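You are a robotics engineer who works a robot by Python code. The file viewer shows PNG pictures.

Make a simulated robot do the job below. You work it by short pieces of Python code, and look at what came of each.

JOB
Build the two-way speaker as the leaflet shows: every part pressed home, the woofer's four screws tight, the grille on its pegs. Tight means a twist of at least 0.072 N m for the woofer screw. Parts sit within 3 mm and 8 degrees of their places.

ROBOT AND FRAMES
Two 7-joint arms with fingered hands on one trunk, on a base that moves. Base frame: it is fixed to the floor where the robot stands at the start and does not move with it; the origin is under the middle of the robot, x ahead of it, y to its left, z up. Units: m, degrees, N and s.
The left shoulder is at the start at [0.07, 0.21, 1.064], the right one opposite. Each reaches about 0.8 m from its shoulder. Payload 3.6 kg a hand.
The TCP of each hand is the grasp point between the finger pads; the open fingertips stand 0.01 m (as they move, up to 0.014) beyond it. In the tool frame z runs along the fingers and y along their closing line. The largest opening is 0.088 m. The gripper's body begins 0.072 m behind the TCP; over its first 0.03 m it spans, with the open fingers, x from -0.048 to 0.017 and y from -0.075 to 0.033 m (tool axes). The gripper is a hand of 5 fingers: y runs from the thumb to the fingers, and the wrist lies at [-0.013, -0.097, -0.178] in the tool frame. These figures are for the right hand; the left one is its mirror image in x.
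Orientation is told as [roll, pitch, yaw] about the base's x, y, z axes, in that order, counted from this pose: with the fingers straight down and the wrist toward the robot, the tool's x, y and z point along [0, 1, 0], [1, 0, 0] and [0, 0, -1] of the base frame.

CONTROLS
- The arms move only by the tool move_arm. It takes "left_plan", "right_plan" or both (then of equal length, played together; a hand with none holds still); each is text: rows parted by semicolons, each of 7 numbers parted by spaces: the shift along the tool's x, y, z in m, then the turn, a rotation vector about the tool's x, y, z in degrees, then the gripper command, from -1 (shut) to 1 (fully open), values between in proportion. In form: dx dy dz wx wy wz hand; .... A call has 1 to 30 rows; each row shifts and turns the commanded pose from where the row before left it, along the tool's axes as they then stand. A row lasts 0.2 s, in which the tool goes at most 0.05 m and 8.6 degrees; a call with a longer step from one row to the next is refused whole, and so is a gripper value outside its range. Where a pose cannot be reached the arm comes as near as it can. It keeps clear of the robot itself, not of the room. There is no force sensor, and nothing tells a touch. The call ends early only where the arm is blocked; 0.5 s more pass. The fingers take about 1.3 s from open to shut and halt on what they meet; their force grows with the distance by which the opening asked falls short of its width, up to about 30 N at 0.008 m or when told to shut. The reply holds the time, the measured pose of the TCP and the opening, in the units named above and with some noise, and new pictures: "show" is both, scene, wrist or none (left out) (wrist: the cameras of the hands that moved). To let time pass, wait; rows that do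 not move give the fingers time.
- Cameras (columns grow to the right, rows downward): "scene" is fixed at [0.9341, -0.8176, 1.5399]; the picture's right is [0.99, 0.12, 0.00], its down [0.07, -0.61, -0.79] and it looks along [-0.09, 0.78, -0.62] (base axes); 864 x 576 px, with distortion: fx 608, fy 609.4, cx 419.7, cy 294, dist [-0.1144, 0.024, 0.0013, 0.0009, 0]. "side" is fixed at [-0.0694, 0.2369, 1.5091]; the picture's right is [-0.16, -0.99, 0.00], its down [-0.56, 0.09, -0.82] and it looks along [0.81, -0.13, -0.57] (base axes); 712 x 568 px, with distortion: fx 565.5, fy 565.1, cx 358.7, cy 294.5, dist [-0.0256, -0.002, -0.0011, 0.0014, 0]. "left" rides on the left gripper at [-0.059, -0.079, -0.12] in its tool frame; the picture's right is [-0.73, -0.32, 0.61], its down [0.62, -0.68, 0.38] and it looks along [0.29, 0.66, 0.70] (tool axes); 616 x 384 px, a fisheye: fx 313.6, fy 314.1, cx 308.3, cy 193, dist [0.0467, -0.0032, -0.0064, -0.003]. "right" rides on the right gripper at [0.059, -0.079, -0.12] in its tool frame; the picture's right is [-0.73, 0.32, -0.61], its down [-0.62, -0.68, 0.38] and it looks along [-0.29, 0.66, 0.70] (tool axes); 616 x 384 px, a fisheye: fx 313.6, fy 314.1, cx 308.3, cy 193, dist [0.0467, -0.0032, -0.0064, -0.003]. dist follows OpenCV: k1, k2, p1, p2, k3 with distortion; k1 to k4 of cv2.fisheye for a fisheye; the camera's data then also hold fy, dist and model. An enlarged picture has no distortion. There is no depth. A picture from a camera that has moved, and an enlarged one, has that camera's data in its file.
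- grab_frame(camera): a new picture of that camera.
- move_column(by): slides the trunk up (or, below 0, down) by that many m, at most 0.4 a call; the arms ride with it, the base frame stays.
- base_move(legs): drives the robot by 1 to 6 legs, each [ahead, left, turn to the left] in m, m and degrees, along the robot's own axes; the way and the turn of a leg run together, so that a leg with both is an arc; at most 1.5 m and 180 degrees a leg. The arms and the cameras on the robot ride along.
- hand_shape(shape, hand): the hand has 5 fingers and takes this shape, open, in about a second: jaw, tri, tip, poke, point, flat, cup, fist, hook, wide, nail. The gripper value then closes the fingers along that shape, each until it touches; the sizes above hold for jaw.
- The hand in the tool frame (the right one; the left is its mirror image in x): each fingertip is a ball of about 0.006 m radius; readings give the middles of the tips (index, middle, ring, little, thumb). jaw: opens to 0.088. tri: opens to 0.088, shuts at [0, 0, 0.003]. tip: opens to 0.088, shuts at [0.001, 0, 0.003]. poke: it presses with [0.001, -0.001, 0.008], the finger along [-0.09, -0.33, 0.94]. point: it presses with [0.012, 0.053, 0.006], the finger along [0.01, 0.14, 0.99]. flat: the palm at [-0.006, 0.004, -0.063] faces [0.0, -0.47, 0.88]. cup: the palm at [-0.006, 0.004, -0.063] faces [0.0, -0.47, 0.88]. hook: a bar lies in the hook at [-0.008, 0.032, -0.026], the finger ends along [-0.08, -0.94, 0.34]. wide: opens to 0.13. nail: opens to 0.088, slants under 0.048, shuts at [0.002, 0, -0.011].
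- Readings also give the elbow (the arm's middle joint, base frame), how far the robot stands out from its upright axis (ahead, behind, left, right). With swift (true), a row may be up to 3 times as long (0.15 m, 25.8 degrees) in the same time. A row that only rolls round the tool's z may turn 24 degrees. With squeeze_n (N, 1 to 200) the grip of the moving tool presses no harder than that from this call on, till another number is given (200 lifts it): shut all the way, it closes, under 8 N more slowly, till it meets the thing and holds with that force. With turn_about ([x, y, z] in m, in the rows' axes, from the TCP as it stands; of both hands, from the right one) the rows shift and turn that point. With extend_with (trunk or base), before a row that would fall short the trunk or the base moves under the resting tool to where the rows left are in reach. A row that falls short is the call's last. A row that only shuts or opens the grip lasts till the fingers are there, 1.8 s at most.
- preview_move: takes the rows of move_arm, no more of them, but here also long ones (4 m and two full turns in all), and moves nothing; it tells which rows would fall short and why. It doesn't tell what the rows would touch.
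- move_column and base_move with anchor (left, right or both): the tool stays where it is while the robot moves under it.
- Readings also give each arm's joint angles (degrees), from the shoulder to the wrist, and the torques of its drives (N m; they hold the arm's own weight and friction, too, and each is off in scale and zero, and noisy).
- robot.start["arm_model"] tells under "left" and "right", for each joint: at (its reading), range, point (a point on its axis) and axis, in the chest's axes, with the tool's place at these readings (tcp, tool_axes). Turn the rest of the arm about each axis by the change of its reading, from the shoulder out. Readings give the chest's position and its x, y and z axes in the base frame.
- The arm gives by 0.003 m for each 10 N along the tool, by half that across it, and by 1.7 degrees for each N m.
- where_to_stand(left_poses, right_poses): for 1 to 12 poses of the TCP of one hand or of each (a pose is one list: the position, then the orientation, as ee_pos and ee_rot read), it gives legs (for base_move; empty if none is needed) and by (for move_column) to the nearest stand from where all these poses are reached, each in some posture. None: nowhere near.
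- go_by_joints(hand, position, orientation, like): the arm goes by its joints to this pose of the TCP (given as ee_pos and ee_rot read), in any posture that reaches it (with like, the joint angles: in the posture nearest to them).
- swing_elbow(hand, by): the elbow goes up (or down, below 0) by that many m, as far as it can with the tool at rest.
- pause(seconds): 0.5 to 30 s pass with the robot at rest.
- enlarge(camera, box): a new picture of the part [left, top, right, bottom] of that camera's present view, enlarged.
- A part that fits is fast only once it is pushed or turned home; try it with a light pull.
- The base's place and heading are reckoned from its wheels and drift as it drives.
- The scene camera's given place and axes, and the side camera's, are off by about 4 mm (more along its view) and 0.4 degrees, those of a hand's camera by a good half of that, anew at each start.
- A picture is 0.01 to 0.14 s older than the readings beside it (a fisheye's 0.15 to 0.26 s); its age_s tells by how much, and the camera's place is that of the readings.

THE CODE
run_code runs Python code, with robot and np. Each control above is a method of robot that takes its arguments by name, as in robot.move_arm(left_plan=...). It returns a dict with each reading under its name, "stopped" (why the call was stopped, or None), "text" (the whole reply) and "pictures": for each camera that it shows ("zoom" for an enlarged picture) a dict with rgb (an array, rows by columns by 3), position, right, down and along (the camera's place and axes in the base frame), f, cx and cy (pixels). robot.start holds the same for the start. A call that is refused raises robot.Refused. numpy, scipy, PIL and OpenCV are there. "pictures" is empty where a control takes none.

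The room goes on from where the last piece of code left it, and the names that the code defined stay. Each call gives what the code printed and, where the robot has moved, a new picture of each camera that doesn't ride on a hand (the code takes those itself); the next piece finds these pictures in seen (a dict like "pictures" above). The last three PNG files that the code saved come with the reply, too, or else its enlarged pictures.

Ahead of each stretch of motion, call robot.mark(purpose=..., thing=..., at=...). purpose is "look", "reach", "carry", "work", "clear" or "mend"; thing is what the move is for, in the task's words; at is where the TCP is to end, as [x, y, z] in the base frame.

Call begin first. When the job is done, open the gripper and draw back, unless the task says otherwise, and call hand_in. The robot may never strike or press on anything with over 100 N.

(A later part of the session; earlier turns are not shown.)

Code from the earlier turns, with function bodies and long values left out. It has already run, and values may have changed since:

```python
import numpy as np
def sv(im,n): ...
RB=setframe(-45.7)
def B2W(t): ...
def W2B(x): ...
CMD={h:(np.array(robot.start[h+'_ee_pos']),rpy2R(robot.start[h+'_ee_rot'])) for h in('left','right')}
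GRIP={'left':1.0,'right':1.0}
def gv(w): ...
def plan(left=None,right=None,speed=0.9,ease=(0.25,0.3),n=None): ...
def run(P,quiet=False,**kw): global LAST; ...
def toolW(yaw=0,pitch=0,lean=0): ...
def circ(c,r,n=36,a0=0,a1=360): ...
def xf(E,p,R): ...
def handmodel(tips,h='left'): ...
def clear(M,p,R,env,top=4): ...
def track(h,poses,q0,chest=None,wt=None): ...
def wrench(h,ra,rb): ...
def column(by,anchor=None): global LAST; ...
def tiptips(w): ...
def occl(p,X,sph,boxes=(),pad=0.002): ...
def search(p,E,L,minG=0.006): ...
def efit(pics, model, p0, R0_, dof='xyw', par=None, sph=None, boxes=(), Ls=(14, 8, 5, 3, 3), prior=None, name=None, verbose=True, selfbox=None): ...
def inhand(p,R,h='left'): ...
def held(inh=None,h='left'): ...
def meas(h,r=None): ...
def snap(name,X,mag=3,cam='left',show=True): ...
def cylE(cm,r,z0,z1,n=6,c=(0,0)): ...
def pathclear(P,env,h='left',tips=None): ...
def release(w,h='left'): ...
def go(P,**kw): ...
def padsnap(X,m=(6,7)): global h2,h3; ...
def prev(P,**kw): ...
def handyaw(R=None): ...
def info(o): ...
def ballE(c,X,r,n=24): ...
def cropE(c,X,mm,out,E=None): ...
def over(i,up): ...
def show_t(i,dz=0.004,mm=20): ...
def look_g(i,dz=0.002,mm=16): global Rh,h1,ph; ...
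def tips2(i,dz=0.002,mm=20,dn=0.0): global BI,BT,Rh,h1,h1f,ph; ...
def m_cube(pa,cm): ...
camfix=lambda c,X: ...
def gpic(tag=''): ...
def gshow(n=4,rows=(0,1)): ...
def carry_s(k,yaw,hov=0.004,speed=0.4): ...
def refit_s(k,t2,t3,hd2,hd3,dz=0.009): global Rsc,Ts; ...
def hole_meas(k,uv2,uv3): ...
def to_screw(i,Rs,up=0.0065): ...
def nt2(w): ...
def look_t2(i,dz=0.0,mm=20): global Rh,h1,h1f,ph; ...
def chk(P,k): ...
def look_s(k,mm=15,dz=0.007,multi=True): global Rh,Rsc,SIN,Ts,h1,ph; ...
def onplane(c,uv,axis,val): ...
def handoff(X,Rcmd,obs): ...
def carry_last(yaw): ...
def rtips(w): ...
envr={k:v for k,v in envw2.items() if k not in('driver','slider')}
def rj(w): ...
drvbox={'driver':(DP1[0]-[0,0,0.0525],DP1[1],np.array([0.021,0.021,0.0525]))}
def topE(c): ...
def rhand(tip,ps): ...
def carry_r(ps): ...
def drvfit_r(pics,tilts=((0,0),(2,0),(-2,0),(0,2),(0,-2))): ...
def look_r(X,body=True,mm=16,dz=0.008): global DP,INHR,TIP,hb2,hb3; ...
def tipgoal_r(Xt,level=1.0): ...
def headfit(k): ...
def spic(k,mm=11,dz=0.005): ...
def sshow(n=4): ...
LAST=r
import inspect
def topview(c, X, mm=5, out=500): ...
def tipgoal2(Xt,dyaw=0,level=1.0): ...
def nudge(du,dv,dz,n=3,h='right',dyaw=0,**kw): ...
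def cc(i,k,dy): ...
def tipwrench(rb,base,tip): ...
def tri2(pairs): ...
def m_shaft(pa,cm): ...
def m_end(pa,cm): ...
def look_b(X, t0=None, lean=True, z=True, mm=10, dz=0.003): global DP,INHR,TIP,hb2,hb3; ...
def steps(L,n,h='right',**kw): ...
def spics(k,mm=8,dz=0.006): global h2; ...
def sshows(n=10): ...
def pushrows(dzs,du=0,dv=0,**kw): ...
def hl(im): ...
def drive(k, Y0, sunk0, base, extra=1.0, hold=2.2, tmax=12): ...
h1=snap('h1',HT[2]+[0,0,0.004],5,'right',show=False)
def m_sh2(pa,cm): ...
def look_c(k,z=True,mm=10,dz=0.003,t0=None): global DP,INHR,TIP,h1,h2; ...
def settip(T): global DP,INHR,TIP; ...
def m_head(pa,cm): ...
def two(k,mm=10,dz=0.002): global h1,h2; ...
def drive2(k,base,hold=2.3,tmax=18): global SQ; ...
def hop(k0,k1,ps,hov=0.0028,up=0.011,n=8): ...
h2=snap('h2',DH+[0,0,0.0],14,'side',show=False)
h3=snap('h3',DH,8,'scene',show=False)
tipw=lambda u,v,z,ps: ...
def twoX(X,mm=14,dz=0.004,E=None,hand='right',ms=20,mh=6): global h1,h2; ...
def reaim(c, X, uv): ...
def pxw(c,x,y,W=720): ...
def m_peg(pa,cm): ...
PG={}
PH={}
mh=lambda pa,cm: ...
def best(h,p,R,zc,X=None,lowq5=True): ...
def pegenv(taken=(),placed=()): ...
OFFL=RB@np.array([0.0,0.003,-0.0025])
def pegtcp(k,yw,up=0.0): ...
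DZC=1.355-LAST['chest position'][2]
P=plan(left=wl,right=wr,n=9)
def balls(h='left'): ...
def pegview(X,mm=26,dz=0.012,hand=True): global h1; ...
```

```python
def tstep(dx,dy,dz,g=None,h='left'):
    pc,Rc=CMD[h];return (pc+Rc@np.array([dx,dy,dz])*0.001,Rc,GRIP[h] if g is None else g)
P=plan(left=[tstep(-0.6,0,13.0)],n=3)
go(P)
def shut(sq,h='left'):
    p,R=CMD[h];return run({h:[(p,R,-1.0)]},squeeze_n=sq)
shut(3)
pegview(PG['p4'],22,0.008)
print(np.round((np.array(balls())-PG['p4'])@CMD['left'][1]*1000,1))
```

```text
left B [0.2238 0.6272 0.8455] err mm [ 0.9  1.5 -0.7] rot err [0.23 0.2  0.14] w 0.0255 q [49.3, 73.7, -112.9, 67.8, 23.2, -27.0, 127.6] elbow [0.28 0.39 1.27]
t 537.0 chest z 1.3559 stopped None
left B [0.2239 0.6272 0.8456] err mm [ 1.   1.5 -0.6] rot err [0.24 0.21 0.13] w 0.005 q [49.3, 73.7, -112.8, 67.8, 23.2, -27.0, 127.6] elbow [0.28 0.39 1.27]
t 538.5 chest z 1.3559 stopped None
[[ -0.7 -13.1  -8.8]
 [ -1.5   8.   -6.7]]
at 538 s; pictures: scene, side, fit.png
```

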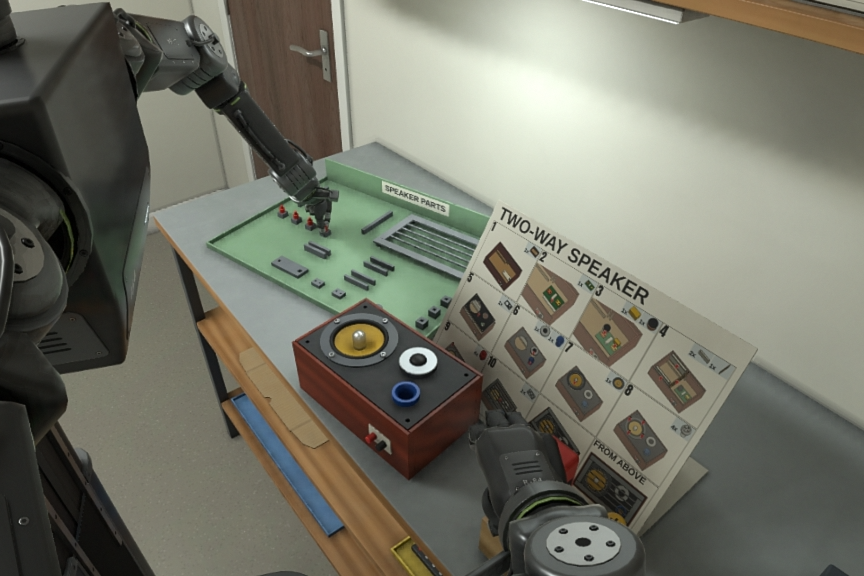

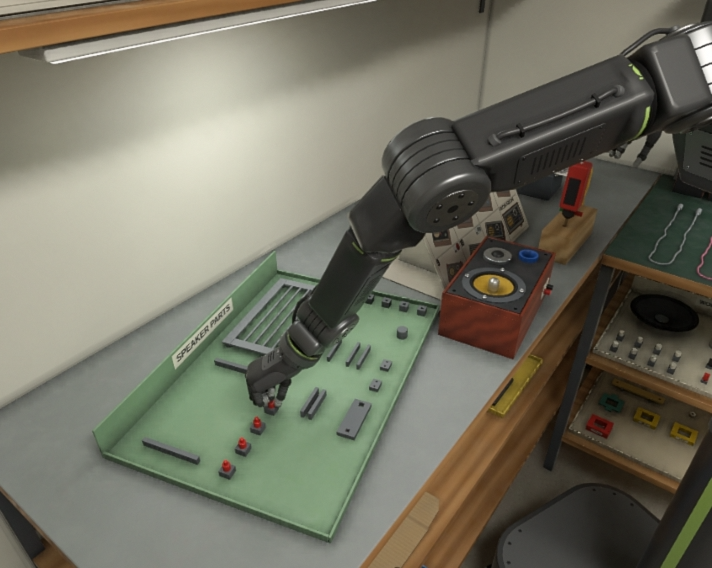

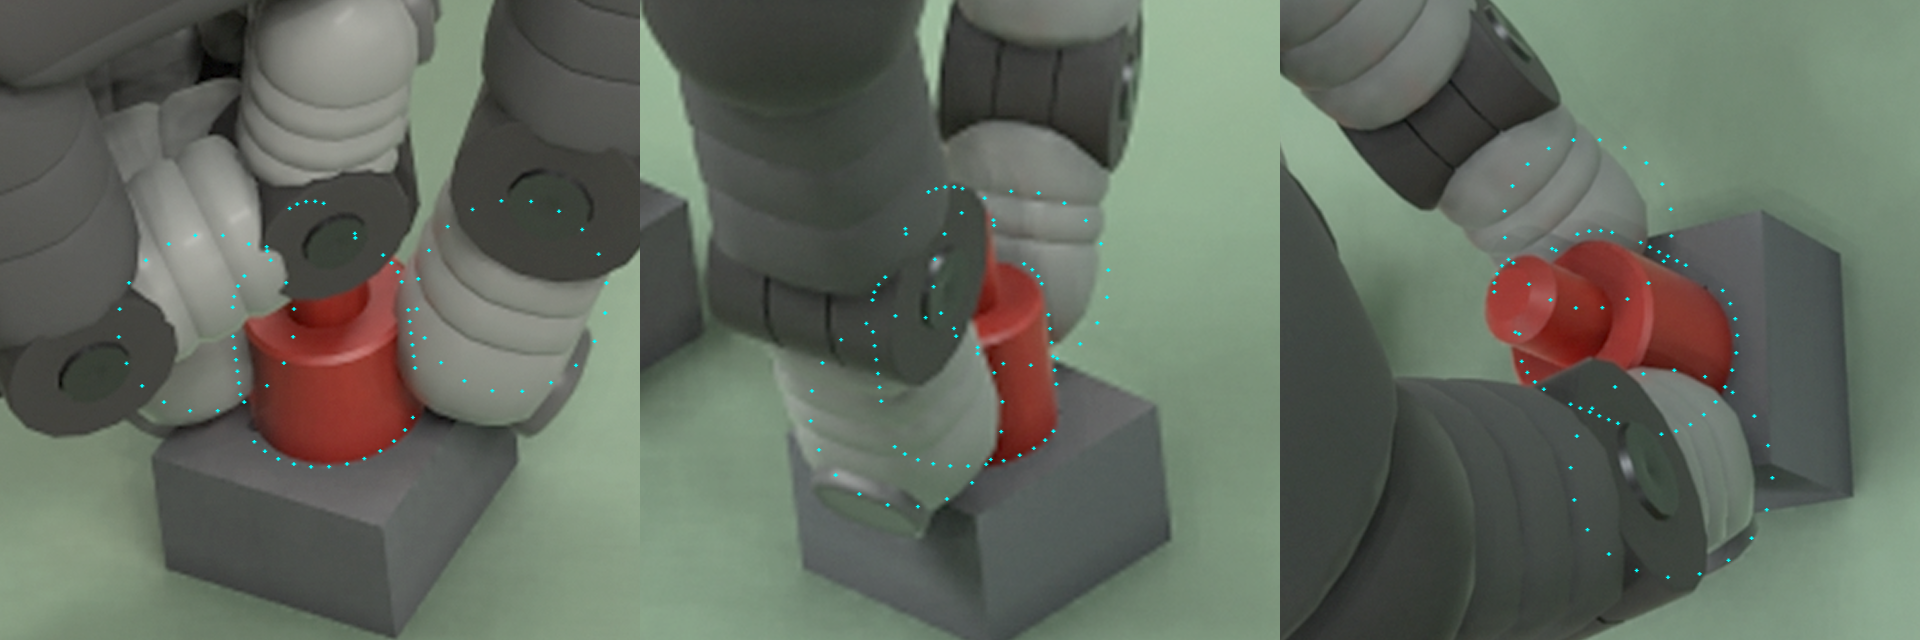

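```python
INH=inhand(PG['p4'],RB,'left');print(np.round(INH[0]*1000,1))
def pegplace(k,yw,up):
    R=toolW(yw);return PH[k]+[0,0,up]-R@INH[0]-OFFL,R
def carryplan(k,yw,up=0.014,speed=0.8):
    pc,Rc=CMD['left'];y0=handyaw(Rc);g=pegplace(k,yw,up);a=W2B(pc);b=W2B(g[0])
    pt=lambda t,z:B2W([a[0]+(b[0]-a[0])*t,a[1]+(b[1]-a[1])*t,z])
    w=[(pc+[0,0,0.022],Rc),(pt(0.12,0.925),toolW(y0+(yw-y0)*0.1)),(pt(0.45,0.978),toolW(y0+(yw-y0)*0.5)),(pt(0.88,0.975),toolW(y0+(yw-y0)*0.92)),(g[0]+[0,0,0.012],g[1]),g]
    return plan(left=w,speed=speed,ease=(0.4,0.3))
def chk(P,env,tips=tiptips):
    o=track('left',[(a,b) for a,b,_ in P['left']],LAST['left_joint angles']);print(info(o),np.round(W2B(o[-1][1]),2),prev(P),pathclear({'left':P['left'][2:]},env,'left',tips))
P=carryplan('BR',-55)
chk(P,pegenv(('p4',)))
for p,R,g_ in P['left']: print(np.round(W2B(p),3),round(handyaw(R)),end=';')
print(clear(handmodel(tiptips(0.012),'left'),*pegplace('BR',-55,0),pegenv(('p4',)),4))
```

```text
[ 0.8  1.8 11.2]
n23 [68, 39, -107, 107, 26, -44, 66] err0.1 q6[-47,-27] dq7 q4max123 [0.45 0.49 1.25] every row is in reach ((12.6, 'index', 'holdp4'), 0)
[0.223 0.626 0.85 ] 40;[0.223 0.626 0.86 ] 40;[0.224 0.625 0.876] 40;[0.238 0.623 0.893] 38;[0.26  0.619 0.909] 35;[0.288 0.614 0.923] 31;[0.319 0.608 0.937] 26;[0.352 0.602 0.951] 19;[0.384 0.596 0.962] 12;[0.415 0.59  0.97 ] 6;[0.448 0.584 0.976] -1;[0.484 0.577 0.978] -8;[0.521 0.57  0.978] -15;[0.56  0.563 0.978] -22;[0.599 0.556 0.977] -28;[0.638 0.548 0.977] -34;[0.676 0.541 0.976] -40;[0.713 0.534 0.975] -45;[0.746 0.528 0.974] -50;[0.774 0.523 0.97 ] -53;[0.794 0.519 0.964] -55;[0.797 0.519 0.952] -55;[0.797 0.519 0.947] -55;[(5.2, 'index', 'baffle'), (5.2, 'thumb', 'baffle'), (5.7, 'index', 'rightrim'), (9.6, 'index', 'backrim')]
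at 538 s; pictures: scene, side
```

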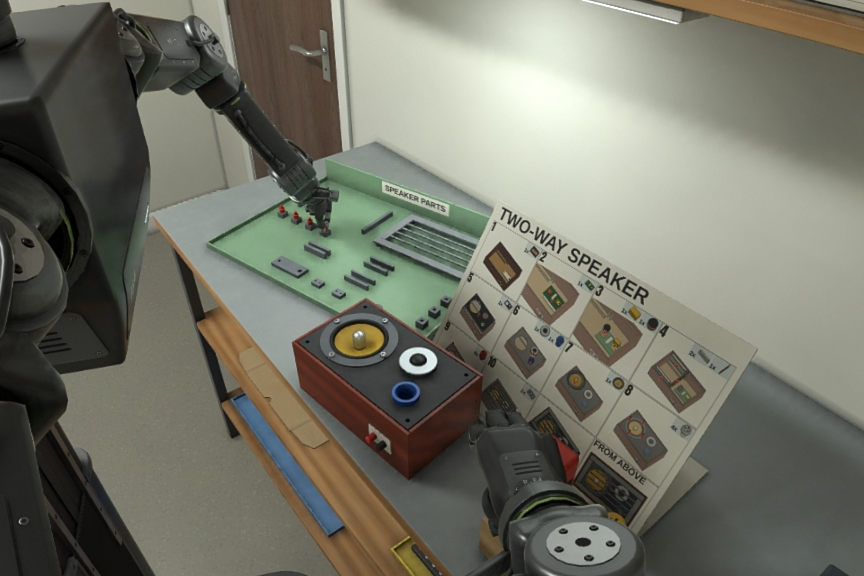

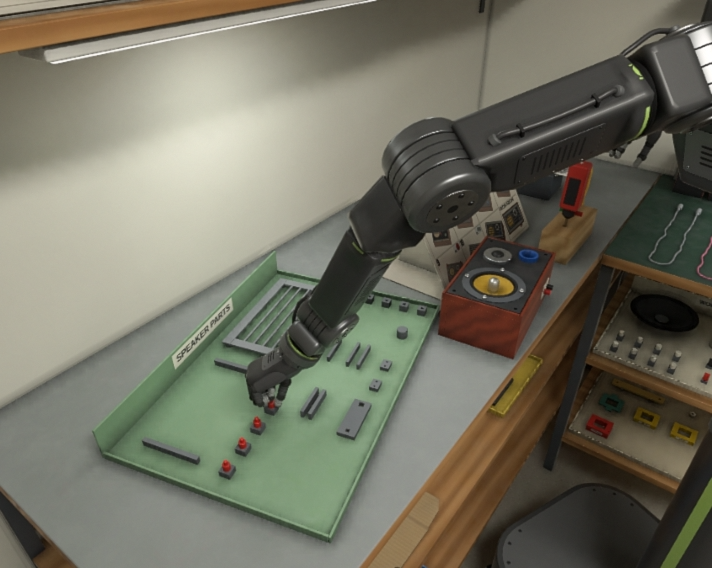

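```python
e_=pegenv(('p4',));cl=pathclear(P,{k:e_[k] for k in('leaflet','wedge')},'left',tiptips);print(cl)
def m_pegh(pa,cm):
    L=pa[0] if len(pa) else PINL
    a=np.degrees(np.arctan2(cm[1],cm[0]))
    return np.vstack([circ((0,0,0),0.0059,10,a-60,a+60),cylE(cm,0.003,-L+0.0013,-0.0045,4),circ((0,0,-L+0.0012),0.003,6,a-60,a+60),cylE(cm,0.006,0.0005,0.009,5),cylE(cm,0.003,0.013,0.0165,3)])
PINL=0.008
def holeview(k,mm=20,dz=0.012,fitE=None):
    global h1
    X=PH[k];padsnap(X+[0,0,dz],(20,24));h1=snap('h1',X+[0,0,dz],5,'left',show=False)
    p,R=held(INH,'left')
    Ef=lambda c:np.vstack([xf(m_pegh([],(c['position']-p)@R),p,R)[:,:3],xf(circ((0,0,0),0.0032,12),X,RB)[:,:3]])
    sv(np.hstack([cropE(c,X+[0,0,dz],mm,640,Ef(c)) for c in(h2,h3,h1)]),'fit.png')
if cl[0][0]>15:
    robot.mark(purpose='carry',thing='first peg',at=[float(x) for x in P['left'][-1][0]])
    go(P);holeview('BR')
```

```text
((30.4, 'little', 'wedge'), 22)
left B [0.798  0.5225 0.9452] err mm [ 1.   3.9 -2.2] rot err [0.13 0.24 0.29] w 0.0049 q [68.2, 39.4, -107.5, 106.8, 25.7, -44.7, 66.0] elbow [0.45 0.49 1.25]
t 544.5 chest z 1.3543 stopped None
at 545 s; pictures: scene, side, fit.png
```

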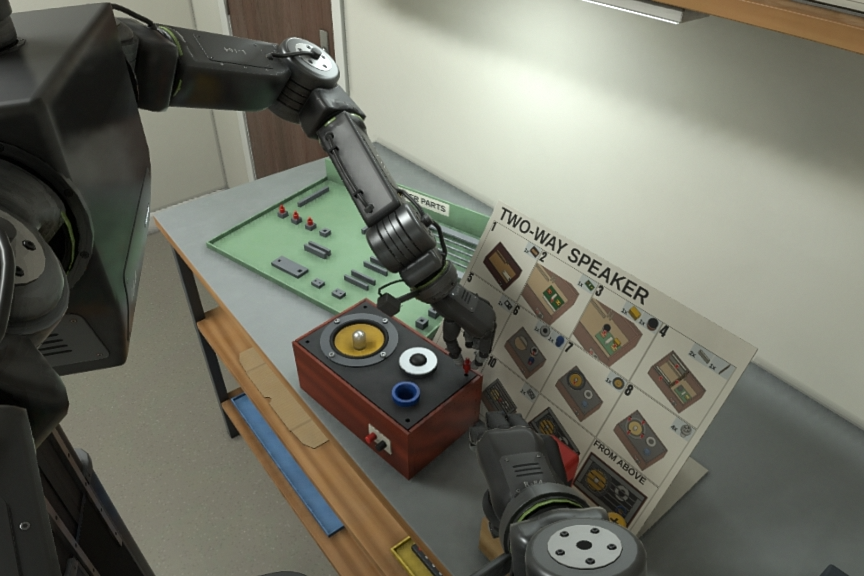

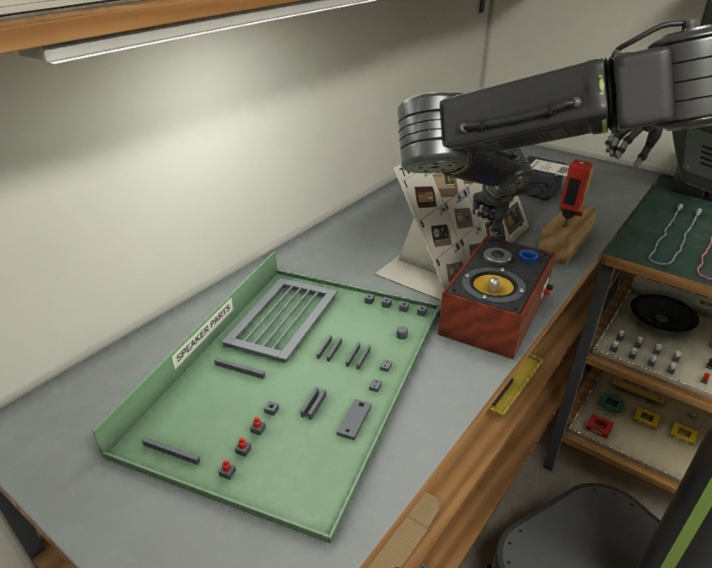

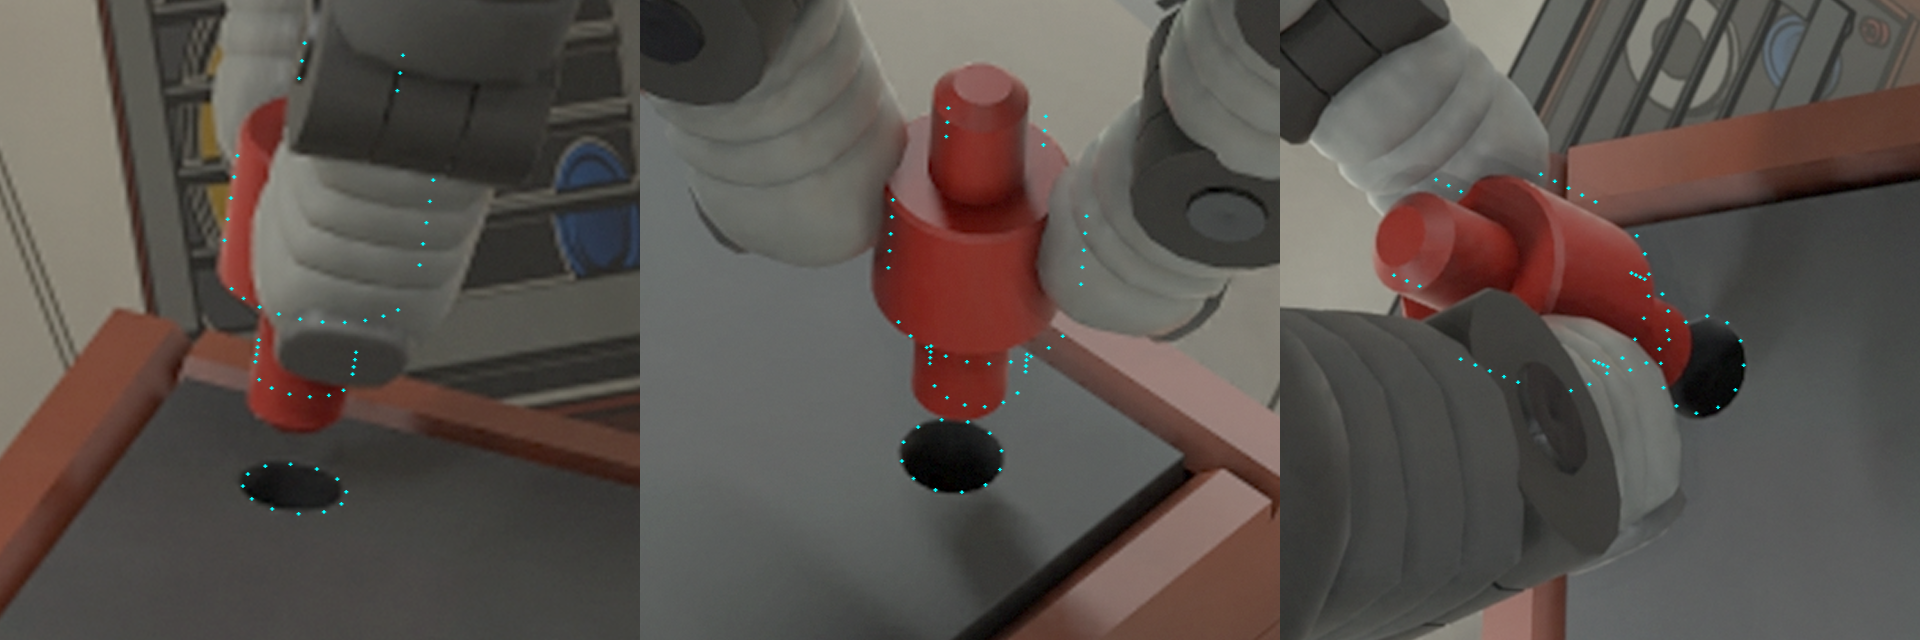

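```python
def redpic(c):
    d=dict(c);im=c['rgb'].astype(float);r=(im[...,0]-0.5*(im[...,1]+im[...,2]))/(im.sum(2)+30);g=np.clip((r-0.03)/0.27,0,1)*255
    d['rgb']=np.repeat(g[...,None],3,2).astype(np.uint8)
    for k in list(d):
        if k.startswith('_') : d.pop(k)
    d['sph']=None
    return d
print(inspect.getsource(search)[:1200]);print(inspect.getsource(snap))
```

```text
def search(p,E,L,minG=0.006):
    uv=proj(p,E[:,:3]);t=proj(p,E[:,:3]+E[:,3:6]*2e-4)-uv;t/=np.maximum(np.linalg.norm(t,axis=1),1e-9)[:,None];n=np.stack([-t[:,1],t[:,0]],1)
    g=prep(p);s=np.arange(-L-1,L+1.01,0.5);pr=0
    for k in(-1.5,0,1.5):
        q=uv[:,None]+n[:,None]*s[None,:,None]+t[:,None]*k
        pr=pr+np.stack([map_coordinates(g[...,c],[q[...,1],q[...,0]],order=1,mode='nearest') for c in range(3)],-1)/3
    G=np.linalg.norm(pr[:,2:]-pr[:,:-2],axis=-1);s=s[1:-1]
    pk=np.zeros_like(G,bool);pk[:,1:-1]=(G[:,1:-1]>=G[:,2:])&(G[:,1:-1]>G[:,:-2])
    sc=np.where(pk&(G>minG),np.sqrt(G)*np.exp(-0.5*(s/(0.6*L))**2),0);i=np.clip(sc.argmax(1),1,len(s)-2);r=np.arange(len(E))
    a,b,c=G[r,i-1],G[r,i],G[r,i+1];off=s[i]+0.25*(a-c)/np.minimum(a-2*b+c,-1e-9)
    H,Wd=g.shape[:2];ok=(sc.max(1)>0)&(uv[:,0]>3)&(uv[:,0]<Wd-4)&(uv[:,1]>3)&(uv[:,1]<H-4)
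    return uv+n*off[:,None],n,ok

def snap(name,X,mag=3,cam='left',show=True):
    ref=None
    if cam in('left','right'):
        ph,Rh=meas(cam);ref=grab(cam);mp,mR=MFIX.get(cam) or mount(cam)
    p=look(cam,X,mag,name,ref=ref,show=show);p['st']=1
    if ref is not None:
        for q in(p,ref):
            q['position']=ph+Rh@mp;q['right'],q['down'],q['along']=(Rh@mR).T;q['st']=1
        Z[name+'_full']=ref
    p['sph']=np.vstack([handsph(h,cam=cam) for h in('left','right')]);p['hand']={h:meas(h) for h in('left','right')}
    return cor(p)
at 545 s; pictures: none, as the robot has not moved
```

```python
def redpic(c):
    d={k:v for k,v in c.items() if k in('position','right','down','along','f','cx','cy','cam','st','hand','fy','dist','model')}
    im=c['rgb'].astype(float);r=(im[...,0]-0.5*(im[...,1]+im[...,2]))/(im.sum(2)+30);g=np.clip((r-0.06)/0.22,0,1)*200+30
    d['rgb']=np.repeat(g[...,None],3,2).astype(np.uint8);return d
def m_pegh(pa,cm):
    L=pa[0] if len(pa) else PINL
    a=np.degrees(np.arctan2(cm[1],cm[0]));el=np.arctan2(cm[2],np.hypot(cm[0],cm[1]));z0=-0.0052*np.tan(el)-0.0003
    E=[circ((0,0,0),0.0059,4,a-85,a-40),circ((0,0,0),0.0059,4,a+40,a+85),circ((0,0,-L+0.0012),0.003,10,a-80,a+80),cylE(cm,0.006,0.0003,0.009,6),cylE(cm,0.003,min(0.0105+0.0052*np.tan(el),0.016),0.0166,3),circ((0,0,0.0164),0.003,8,a+100,a+260)]
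    if z0>-L+0.002: E.append(cylE(cm,0.003,-L+0.0012,z0,6))
    return np.vstack(E)
def fingsph():
    p,R=meas('left');T=np.array(LAST['left_fingertips']);S=[]
    for i,d,r in((4,[0,-0.45,-0.89],0.0072),(0,[0,0.45,-0.89],0.0066)):
        for t in(0,0.004,0.008,0.013,0.02): S.append(np.r_[p+R@(T[i]+np.array(d)*t+[0,0,0.001]),r+t*0.1])
    return np.array(S)
def pegfit(cs,p0,R0,dof='xyzuv',par=None,k=None,mm=20,dz=0.012):
    rs=[redpic(c) for c in cs];S=fingsph()
    f_=efit(rs,m_pegh,p0,R0,dof,par=par,sph=[S]*len(rs),Ls=(14,9,6,4,3),prior=[0.02]*sum(c in'xyz' for c in dof)+[0.01]*sum(c in'uv' for c in dof)+([0.02] if par else []),verbose=False)
    p,R,pa=f_[:3];X=PH[k]
    L=pa[0] if len(pa) else PINL
    print('pin end - hole',np.round(W2B(p-R[:,2]*L-X)*1000,2),'collar',np.round(W2B(p-X)*1000,2),'lean',np.round(np.degrees(W2B(R[:,2])[:2]),1),'L',pa)
    def Ef(c):
        E=xf(m_pegh(pa,(c['position']-p)@R),p,R)[:,:3];return np.vstack([E[~occl(c,E,S,())],xf(circ((0,0,0),0.0032,12),X,RB)[:,:3]])
    sv(np.hstack([cropE(c,X+[0,0,dz],mm,640,Ef(c)) for c in cs]),'fit.png')
    return p,R
p_,R_=held(INH,'left')
pp,Rp=pegfit([h2,h3],p_,R_,par=[0.010],k='BR')
```

```text
pin end - hole [-0.33  0.62  4.39] collar [-0.19  0.58 14.48] lean [ 0.8 -0.2] L [0.0101]
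at 545 s; pictures: fit.png
```

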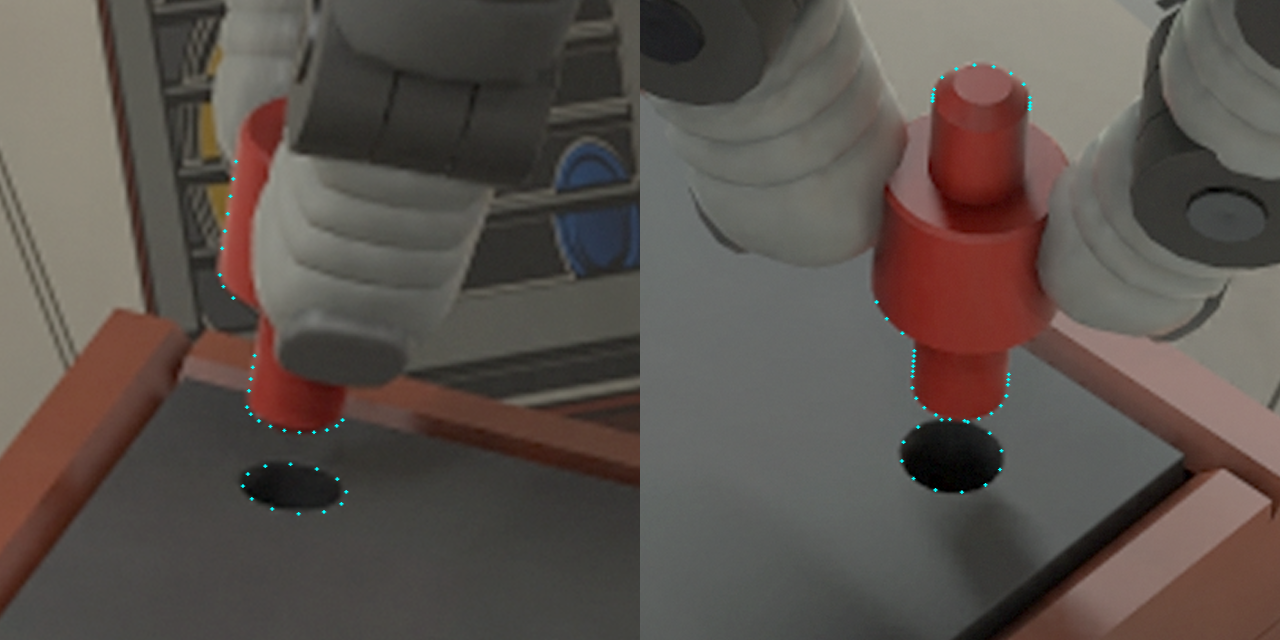

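```python
PINL=0.010
INH=inhand(pp,Rp,'left');print(np.round(INH[0]*1000,1))
r0=LAST
steps([(0.3,-0.5,-2.5),(0.3,-0.5,-10.0)],5,h='left')
def pegcheck(k,dz=0.008):
    global pp,Rp
    padsnap(PH[k]+[0,0,dz],(20,24));p_,R_=held(INH,'left')
    def m2(pa,cm):
        E=m_pegh([],cm);return E[E[:,2]>-max((p_-PH[k])[2]-0.001,0.0001)]
    rs=[redpic(c) for c in(h2,h3)];S=fingsph()
    f_=efit(rs,m2,p_,R_,'xyzuv',sph=[S]*2,Ls=(14,9,6,4,3),prior=[0.02]*3+[0.01]*2,verbose=False);pp,Rp=f_[:2];X=PH[k]
    print('collar - hole',np.round(W2B(pp-X)*1000,2),'lean',np.round(np.degrees(W2B(Rp[:,2])[:2]),1),'slip',np.round(W2B(pp-p_)*1000,1))
    def Ef(c):
        E=xf(m2([],(c['position']-pp)@Rp),pp,Rp)[:,:3];return np.vstack([E[~occl(c,E,S,())],xf(circ((0,0,0),0.0032,12),X,RB)[:,:3]])
    sv(np.hstack([cropE(c,X+[0,0,dz],18,640,Ef(c)) for c in(h2,h3)]),'fit.png')
pegcheck('BR');print(wrench('left',r0,LAST)[0])
```

```text
[ 1.2  0.7 11. ]
left B [0.7986 0.5222 0.936 ] err mm [ 1.3  4.1 -1.4] rot err [0.17 0.28 0.36] w 0.0049 q [67.0, 38.7, -107.3, 105.3, 24.7, -44.0, 66.2] elbow [0.45 0.48 1.25]
t 545.8 chest z 1.3542 stopped None
collar - hole [0.38 0.16 6.56] lean [ 0.6 -0.8] slip [-0.  -0.1  1.3]
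[ 3.1001  1.5398 -6.1793]
at 546 s; pictures: scene, side, fit.png
```

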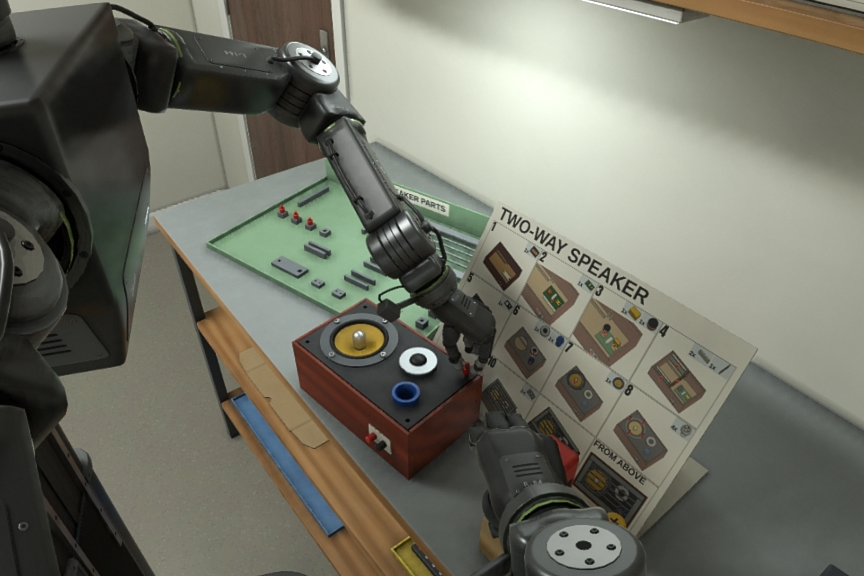

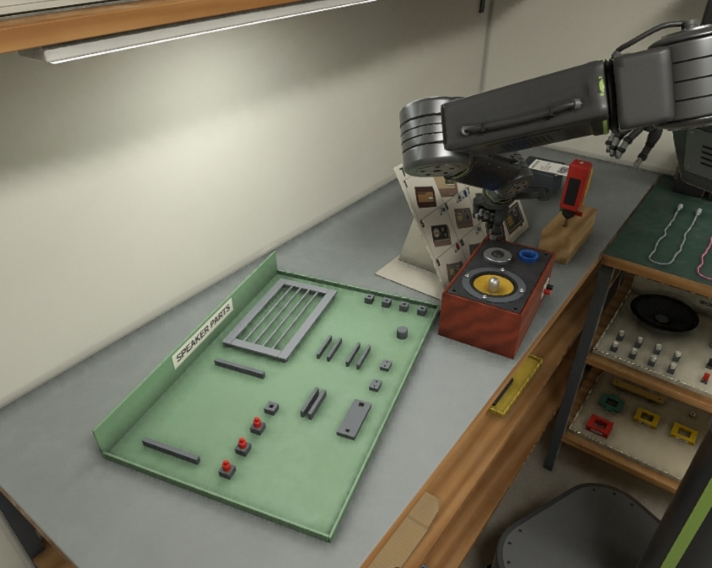

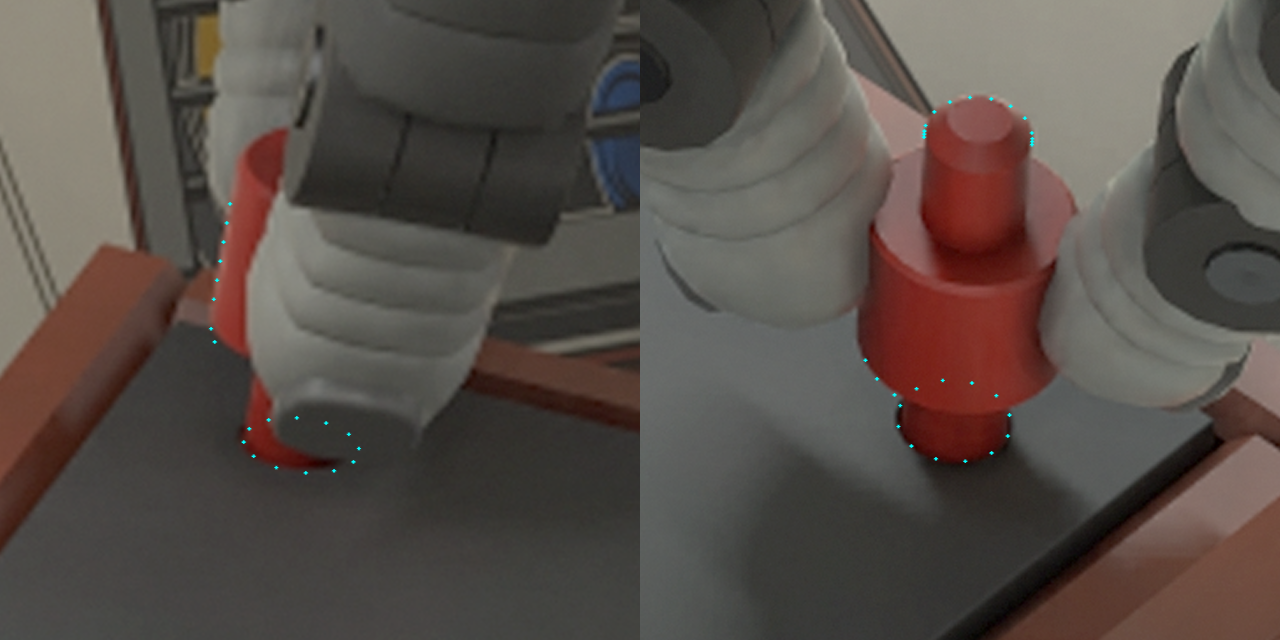

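```python
robot.mark(purpose='work',thing='first peg',at=[float(x) for x in PH['BR']+[0,0,0.019]])
def regrip_top(up=10.3,du=0,dv=0,sq=10):
    pc,Rc=CMD['left'];d=RB@np.array([du,dv,0])*0.001
    rows=release(0.017,'left')+[(pc+d*0.5+[0,0,up*0.0005],Rc,gv(0.017)),(pc+d+[0,0,up*0.001],Rc,gv(0.017))]
    run({'left':rows},quiet=True);shut(sq)
regrip_top(10.6,-0.3,-0.1)
rfree=LAST
def pressview(k,dz=0.010):
    padsnap(PH[k]+[0,0,dz],(20,24));X=PH[k]
    Ef=lambda c:xf(m_peg([],(c['position']-X)@RB),X,RB)[:,:3]
    sv(np.hstack([cropE(c,X+[0,0,dz],18,640,Ef(c)) for c in(h2,h3)]),'fit.png')
pressview('BR',0.014)
```

```text
left B [0.7988 0.5208 0.9454] err mm [ 1.7  2.8 -2.6] rot err [0.14 0.3  0.3 ] w 0.0002 q [67.9, 39.4, -107.0, 106.9, 25.7, -45.0, 65.8] elbow [0.45 0.49 1.25]
t 549.4 chest z 1.355 stopped None
at 549 s; pictures: scene, side, fit.png
```

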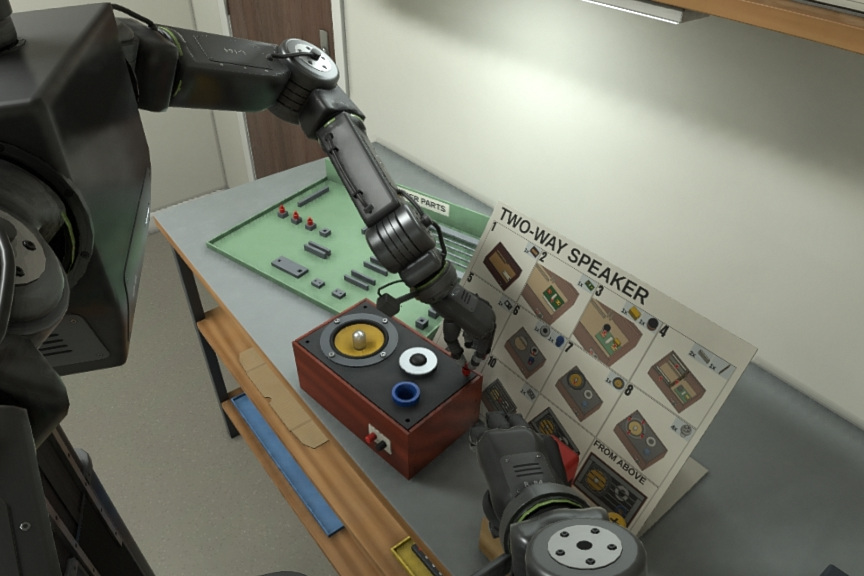

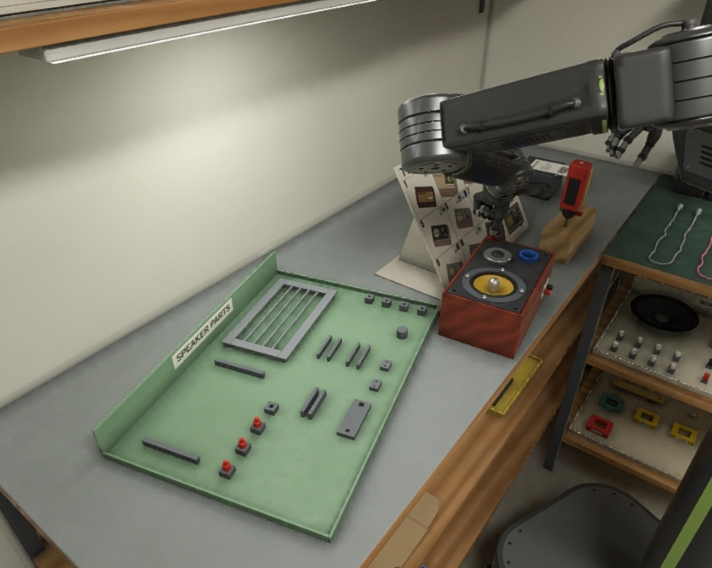

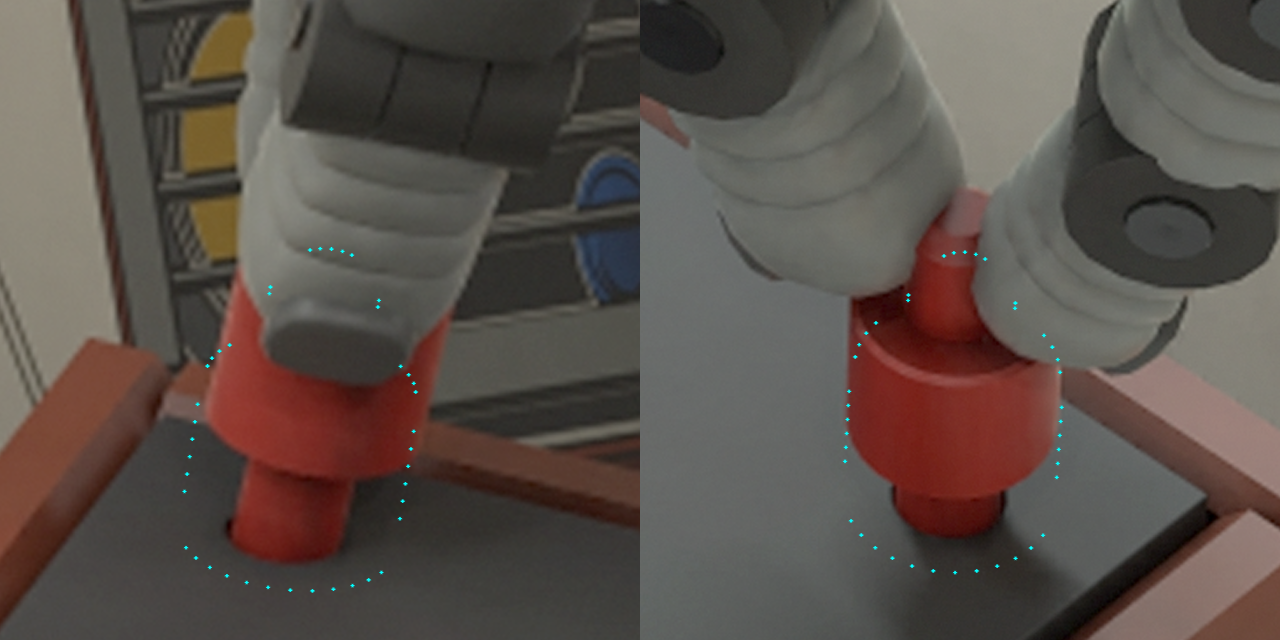

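```python
steps([(0.0,0.6,-4),(0.0,0.6,-11)],6,h='left')
print(wrench('left',rfree,LAST)[0])
pressview('BR')
```

```text
left B [0.7994 0.5217 0.9407] err mm [2.4 3.1 3.6] rot err [ 0.44 -0.16  0.13] w 0.0002 q [67.1, 39.0, -106.7, 105.6, 25.0, -44.0, 65.7] elbow [0.45 0.49 1.25]
t 551.0 chest z 1.355 stopped None
[  4.4613  -1.4466 -17.6702]
at 551 s; pictures: scene, side, fit.png
```

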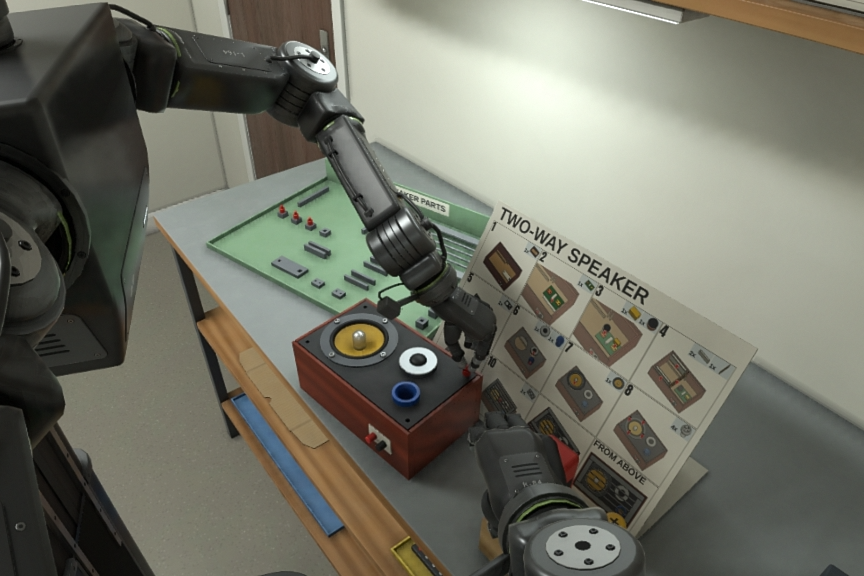

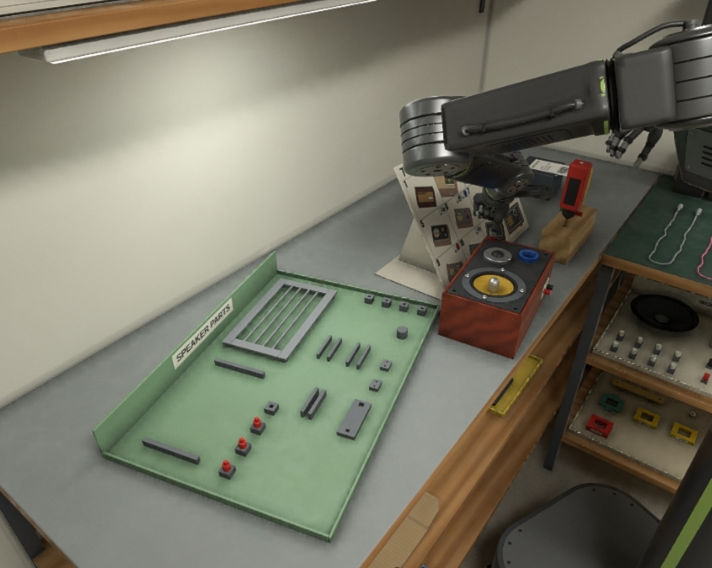

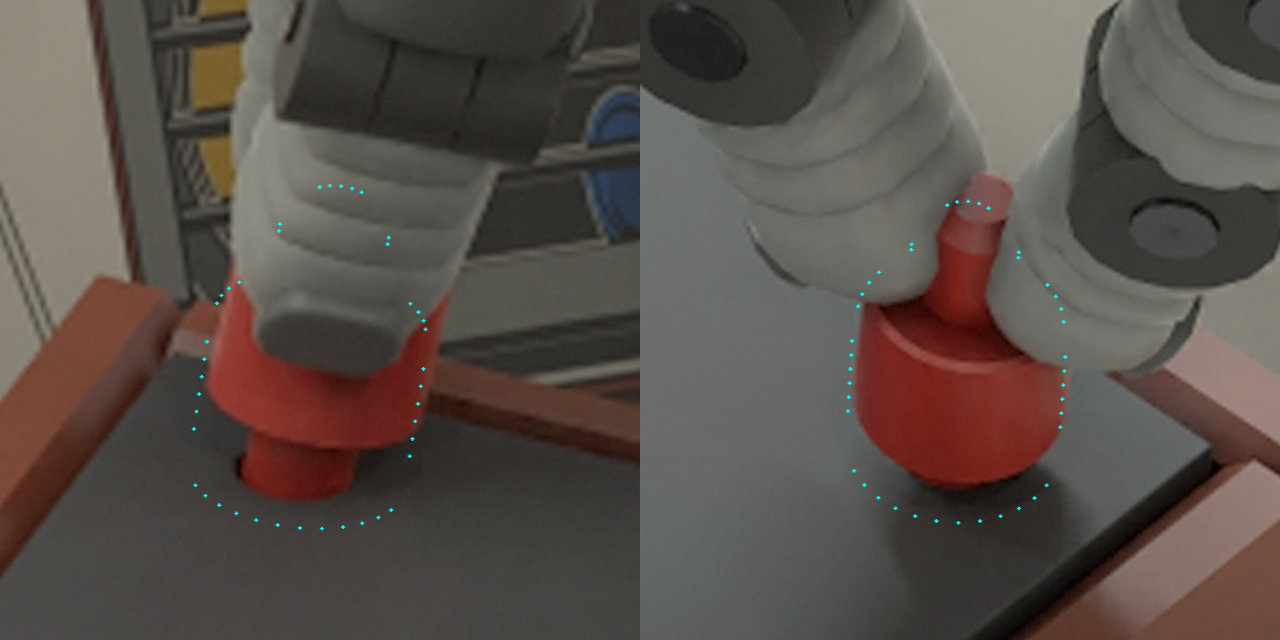

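```python
def m_pegt(pa,cm):
    a=np.degrees(np.arctan2(cm[1],cm[0]))
    return np.vstack([circ((0,0,0),0.0059,14,a-80,a+80),cylE(cm,0.006,0.0003,0.0075,7)])
def pegpose(k,gap,top3=None,dz=0.010):
    X=PH[k];rs=[redpic(c) for c in(h2,h3)]
    def mdl(pa,cm): return m_pegt(pa,cm)
    f_=efit(rs,mdl,X+[0,0,gap*0.001],RB,'xyzuv',Ls=(14,9,6,4,3),prior=[0.02]*3+[0.03]*2,verbose=False);p,R=f_[:2]
    print('collar - hole',np.round(W2B(p-X)*1000,2),'lean',np.round(np.degrees(W2B(R[:,2])[:2]),1),'top off',np.round(W2B(p+R[:,2]*0.0176-X)*1000,2))
    Ef=lambda c:np.vstack([xf(mdl([],(c['position']-p)@R),p,R)[:,:3],xf(circ((0,0,0.0176),0.0018,10),p,R)[:,:3]])
    sv(np.hstack([cropE(c,X+[0,0,dz],18,640,Ef(c)) for c in(h2,h3)]),'fit.png');return p,R
pp,Rp=pegpose('BR',4.3)
```

```text
collar - hole [ 0.76 -0.46  4.21] lean [3.2 0.9] top off [ 1.74 -0.18 21.78]
at 551 s; pictures: fit.png
```

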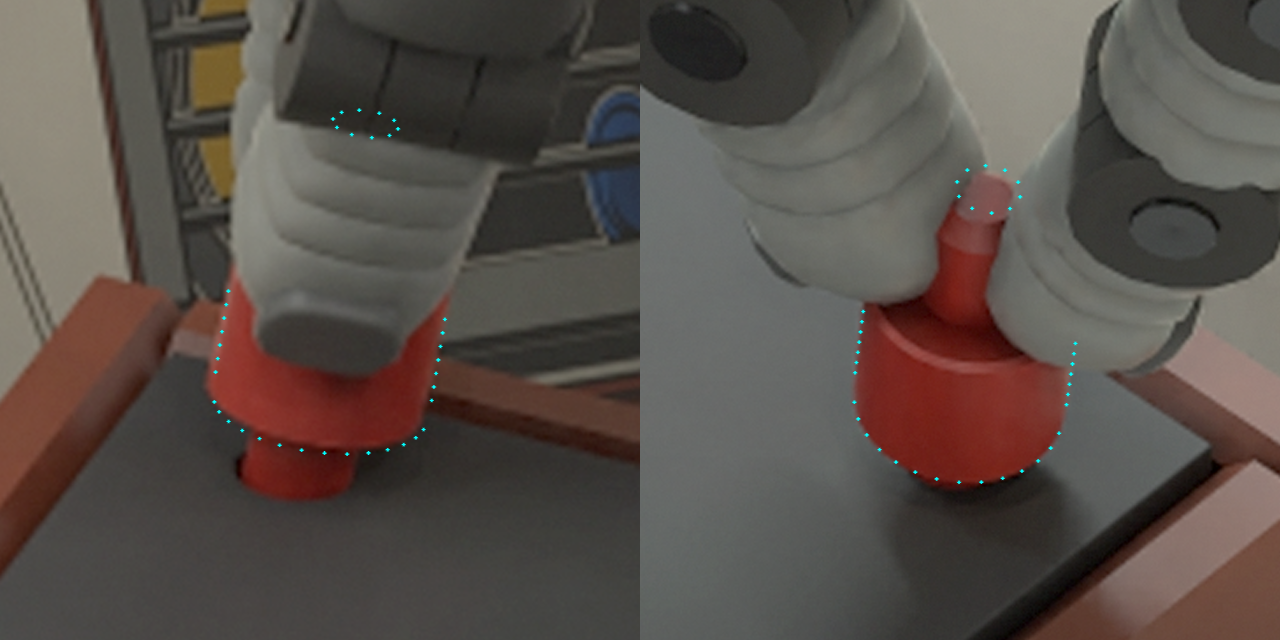

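```python
steps([(-2.4,0.4,-1.0),(-2.7,0.4,-5.0)],5,h='left')
print(wrench('left',rfree,LAST)[0])
padsnap(PH['BR']+[0,0,0.01],(20,24));pp,Rp=pegpose('BR',1.0)
```

```text
left B [0.7985 0.5241 0.9366] err mm [4.1 5.1 4.6] rot err [ 0.52 -0.24  0.22] w 0.0002 q [67.4, 39.1, -107.8, 105.3, 24.0, -43.2, 66.8] elbow [0.45 0.49 1.25]
t 552.3 chest z 1.3538 stopped None
[  2.0381  -0.2065 -18.202 ]
collar - hole [-0.1   0.03 -0.26] lean [3.1 1. ] top off [ 0.86  0.34 17.31]
at 552 s; pictures: scene, side, fit.png
```

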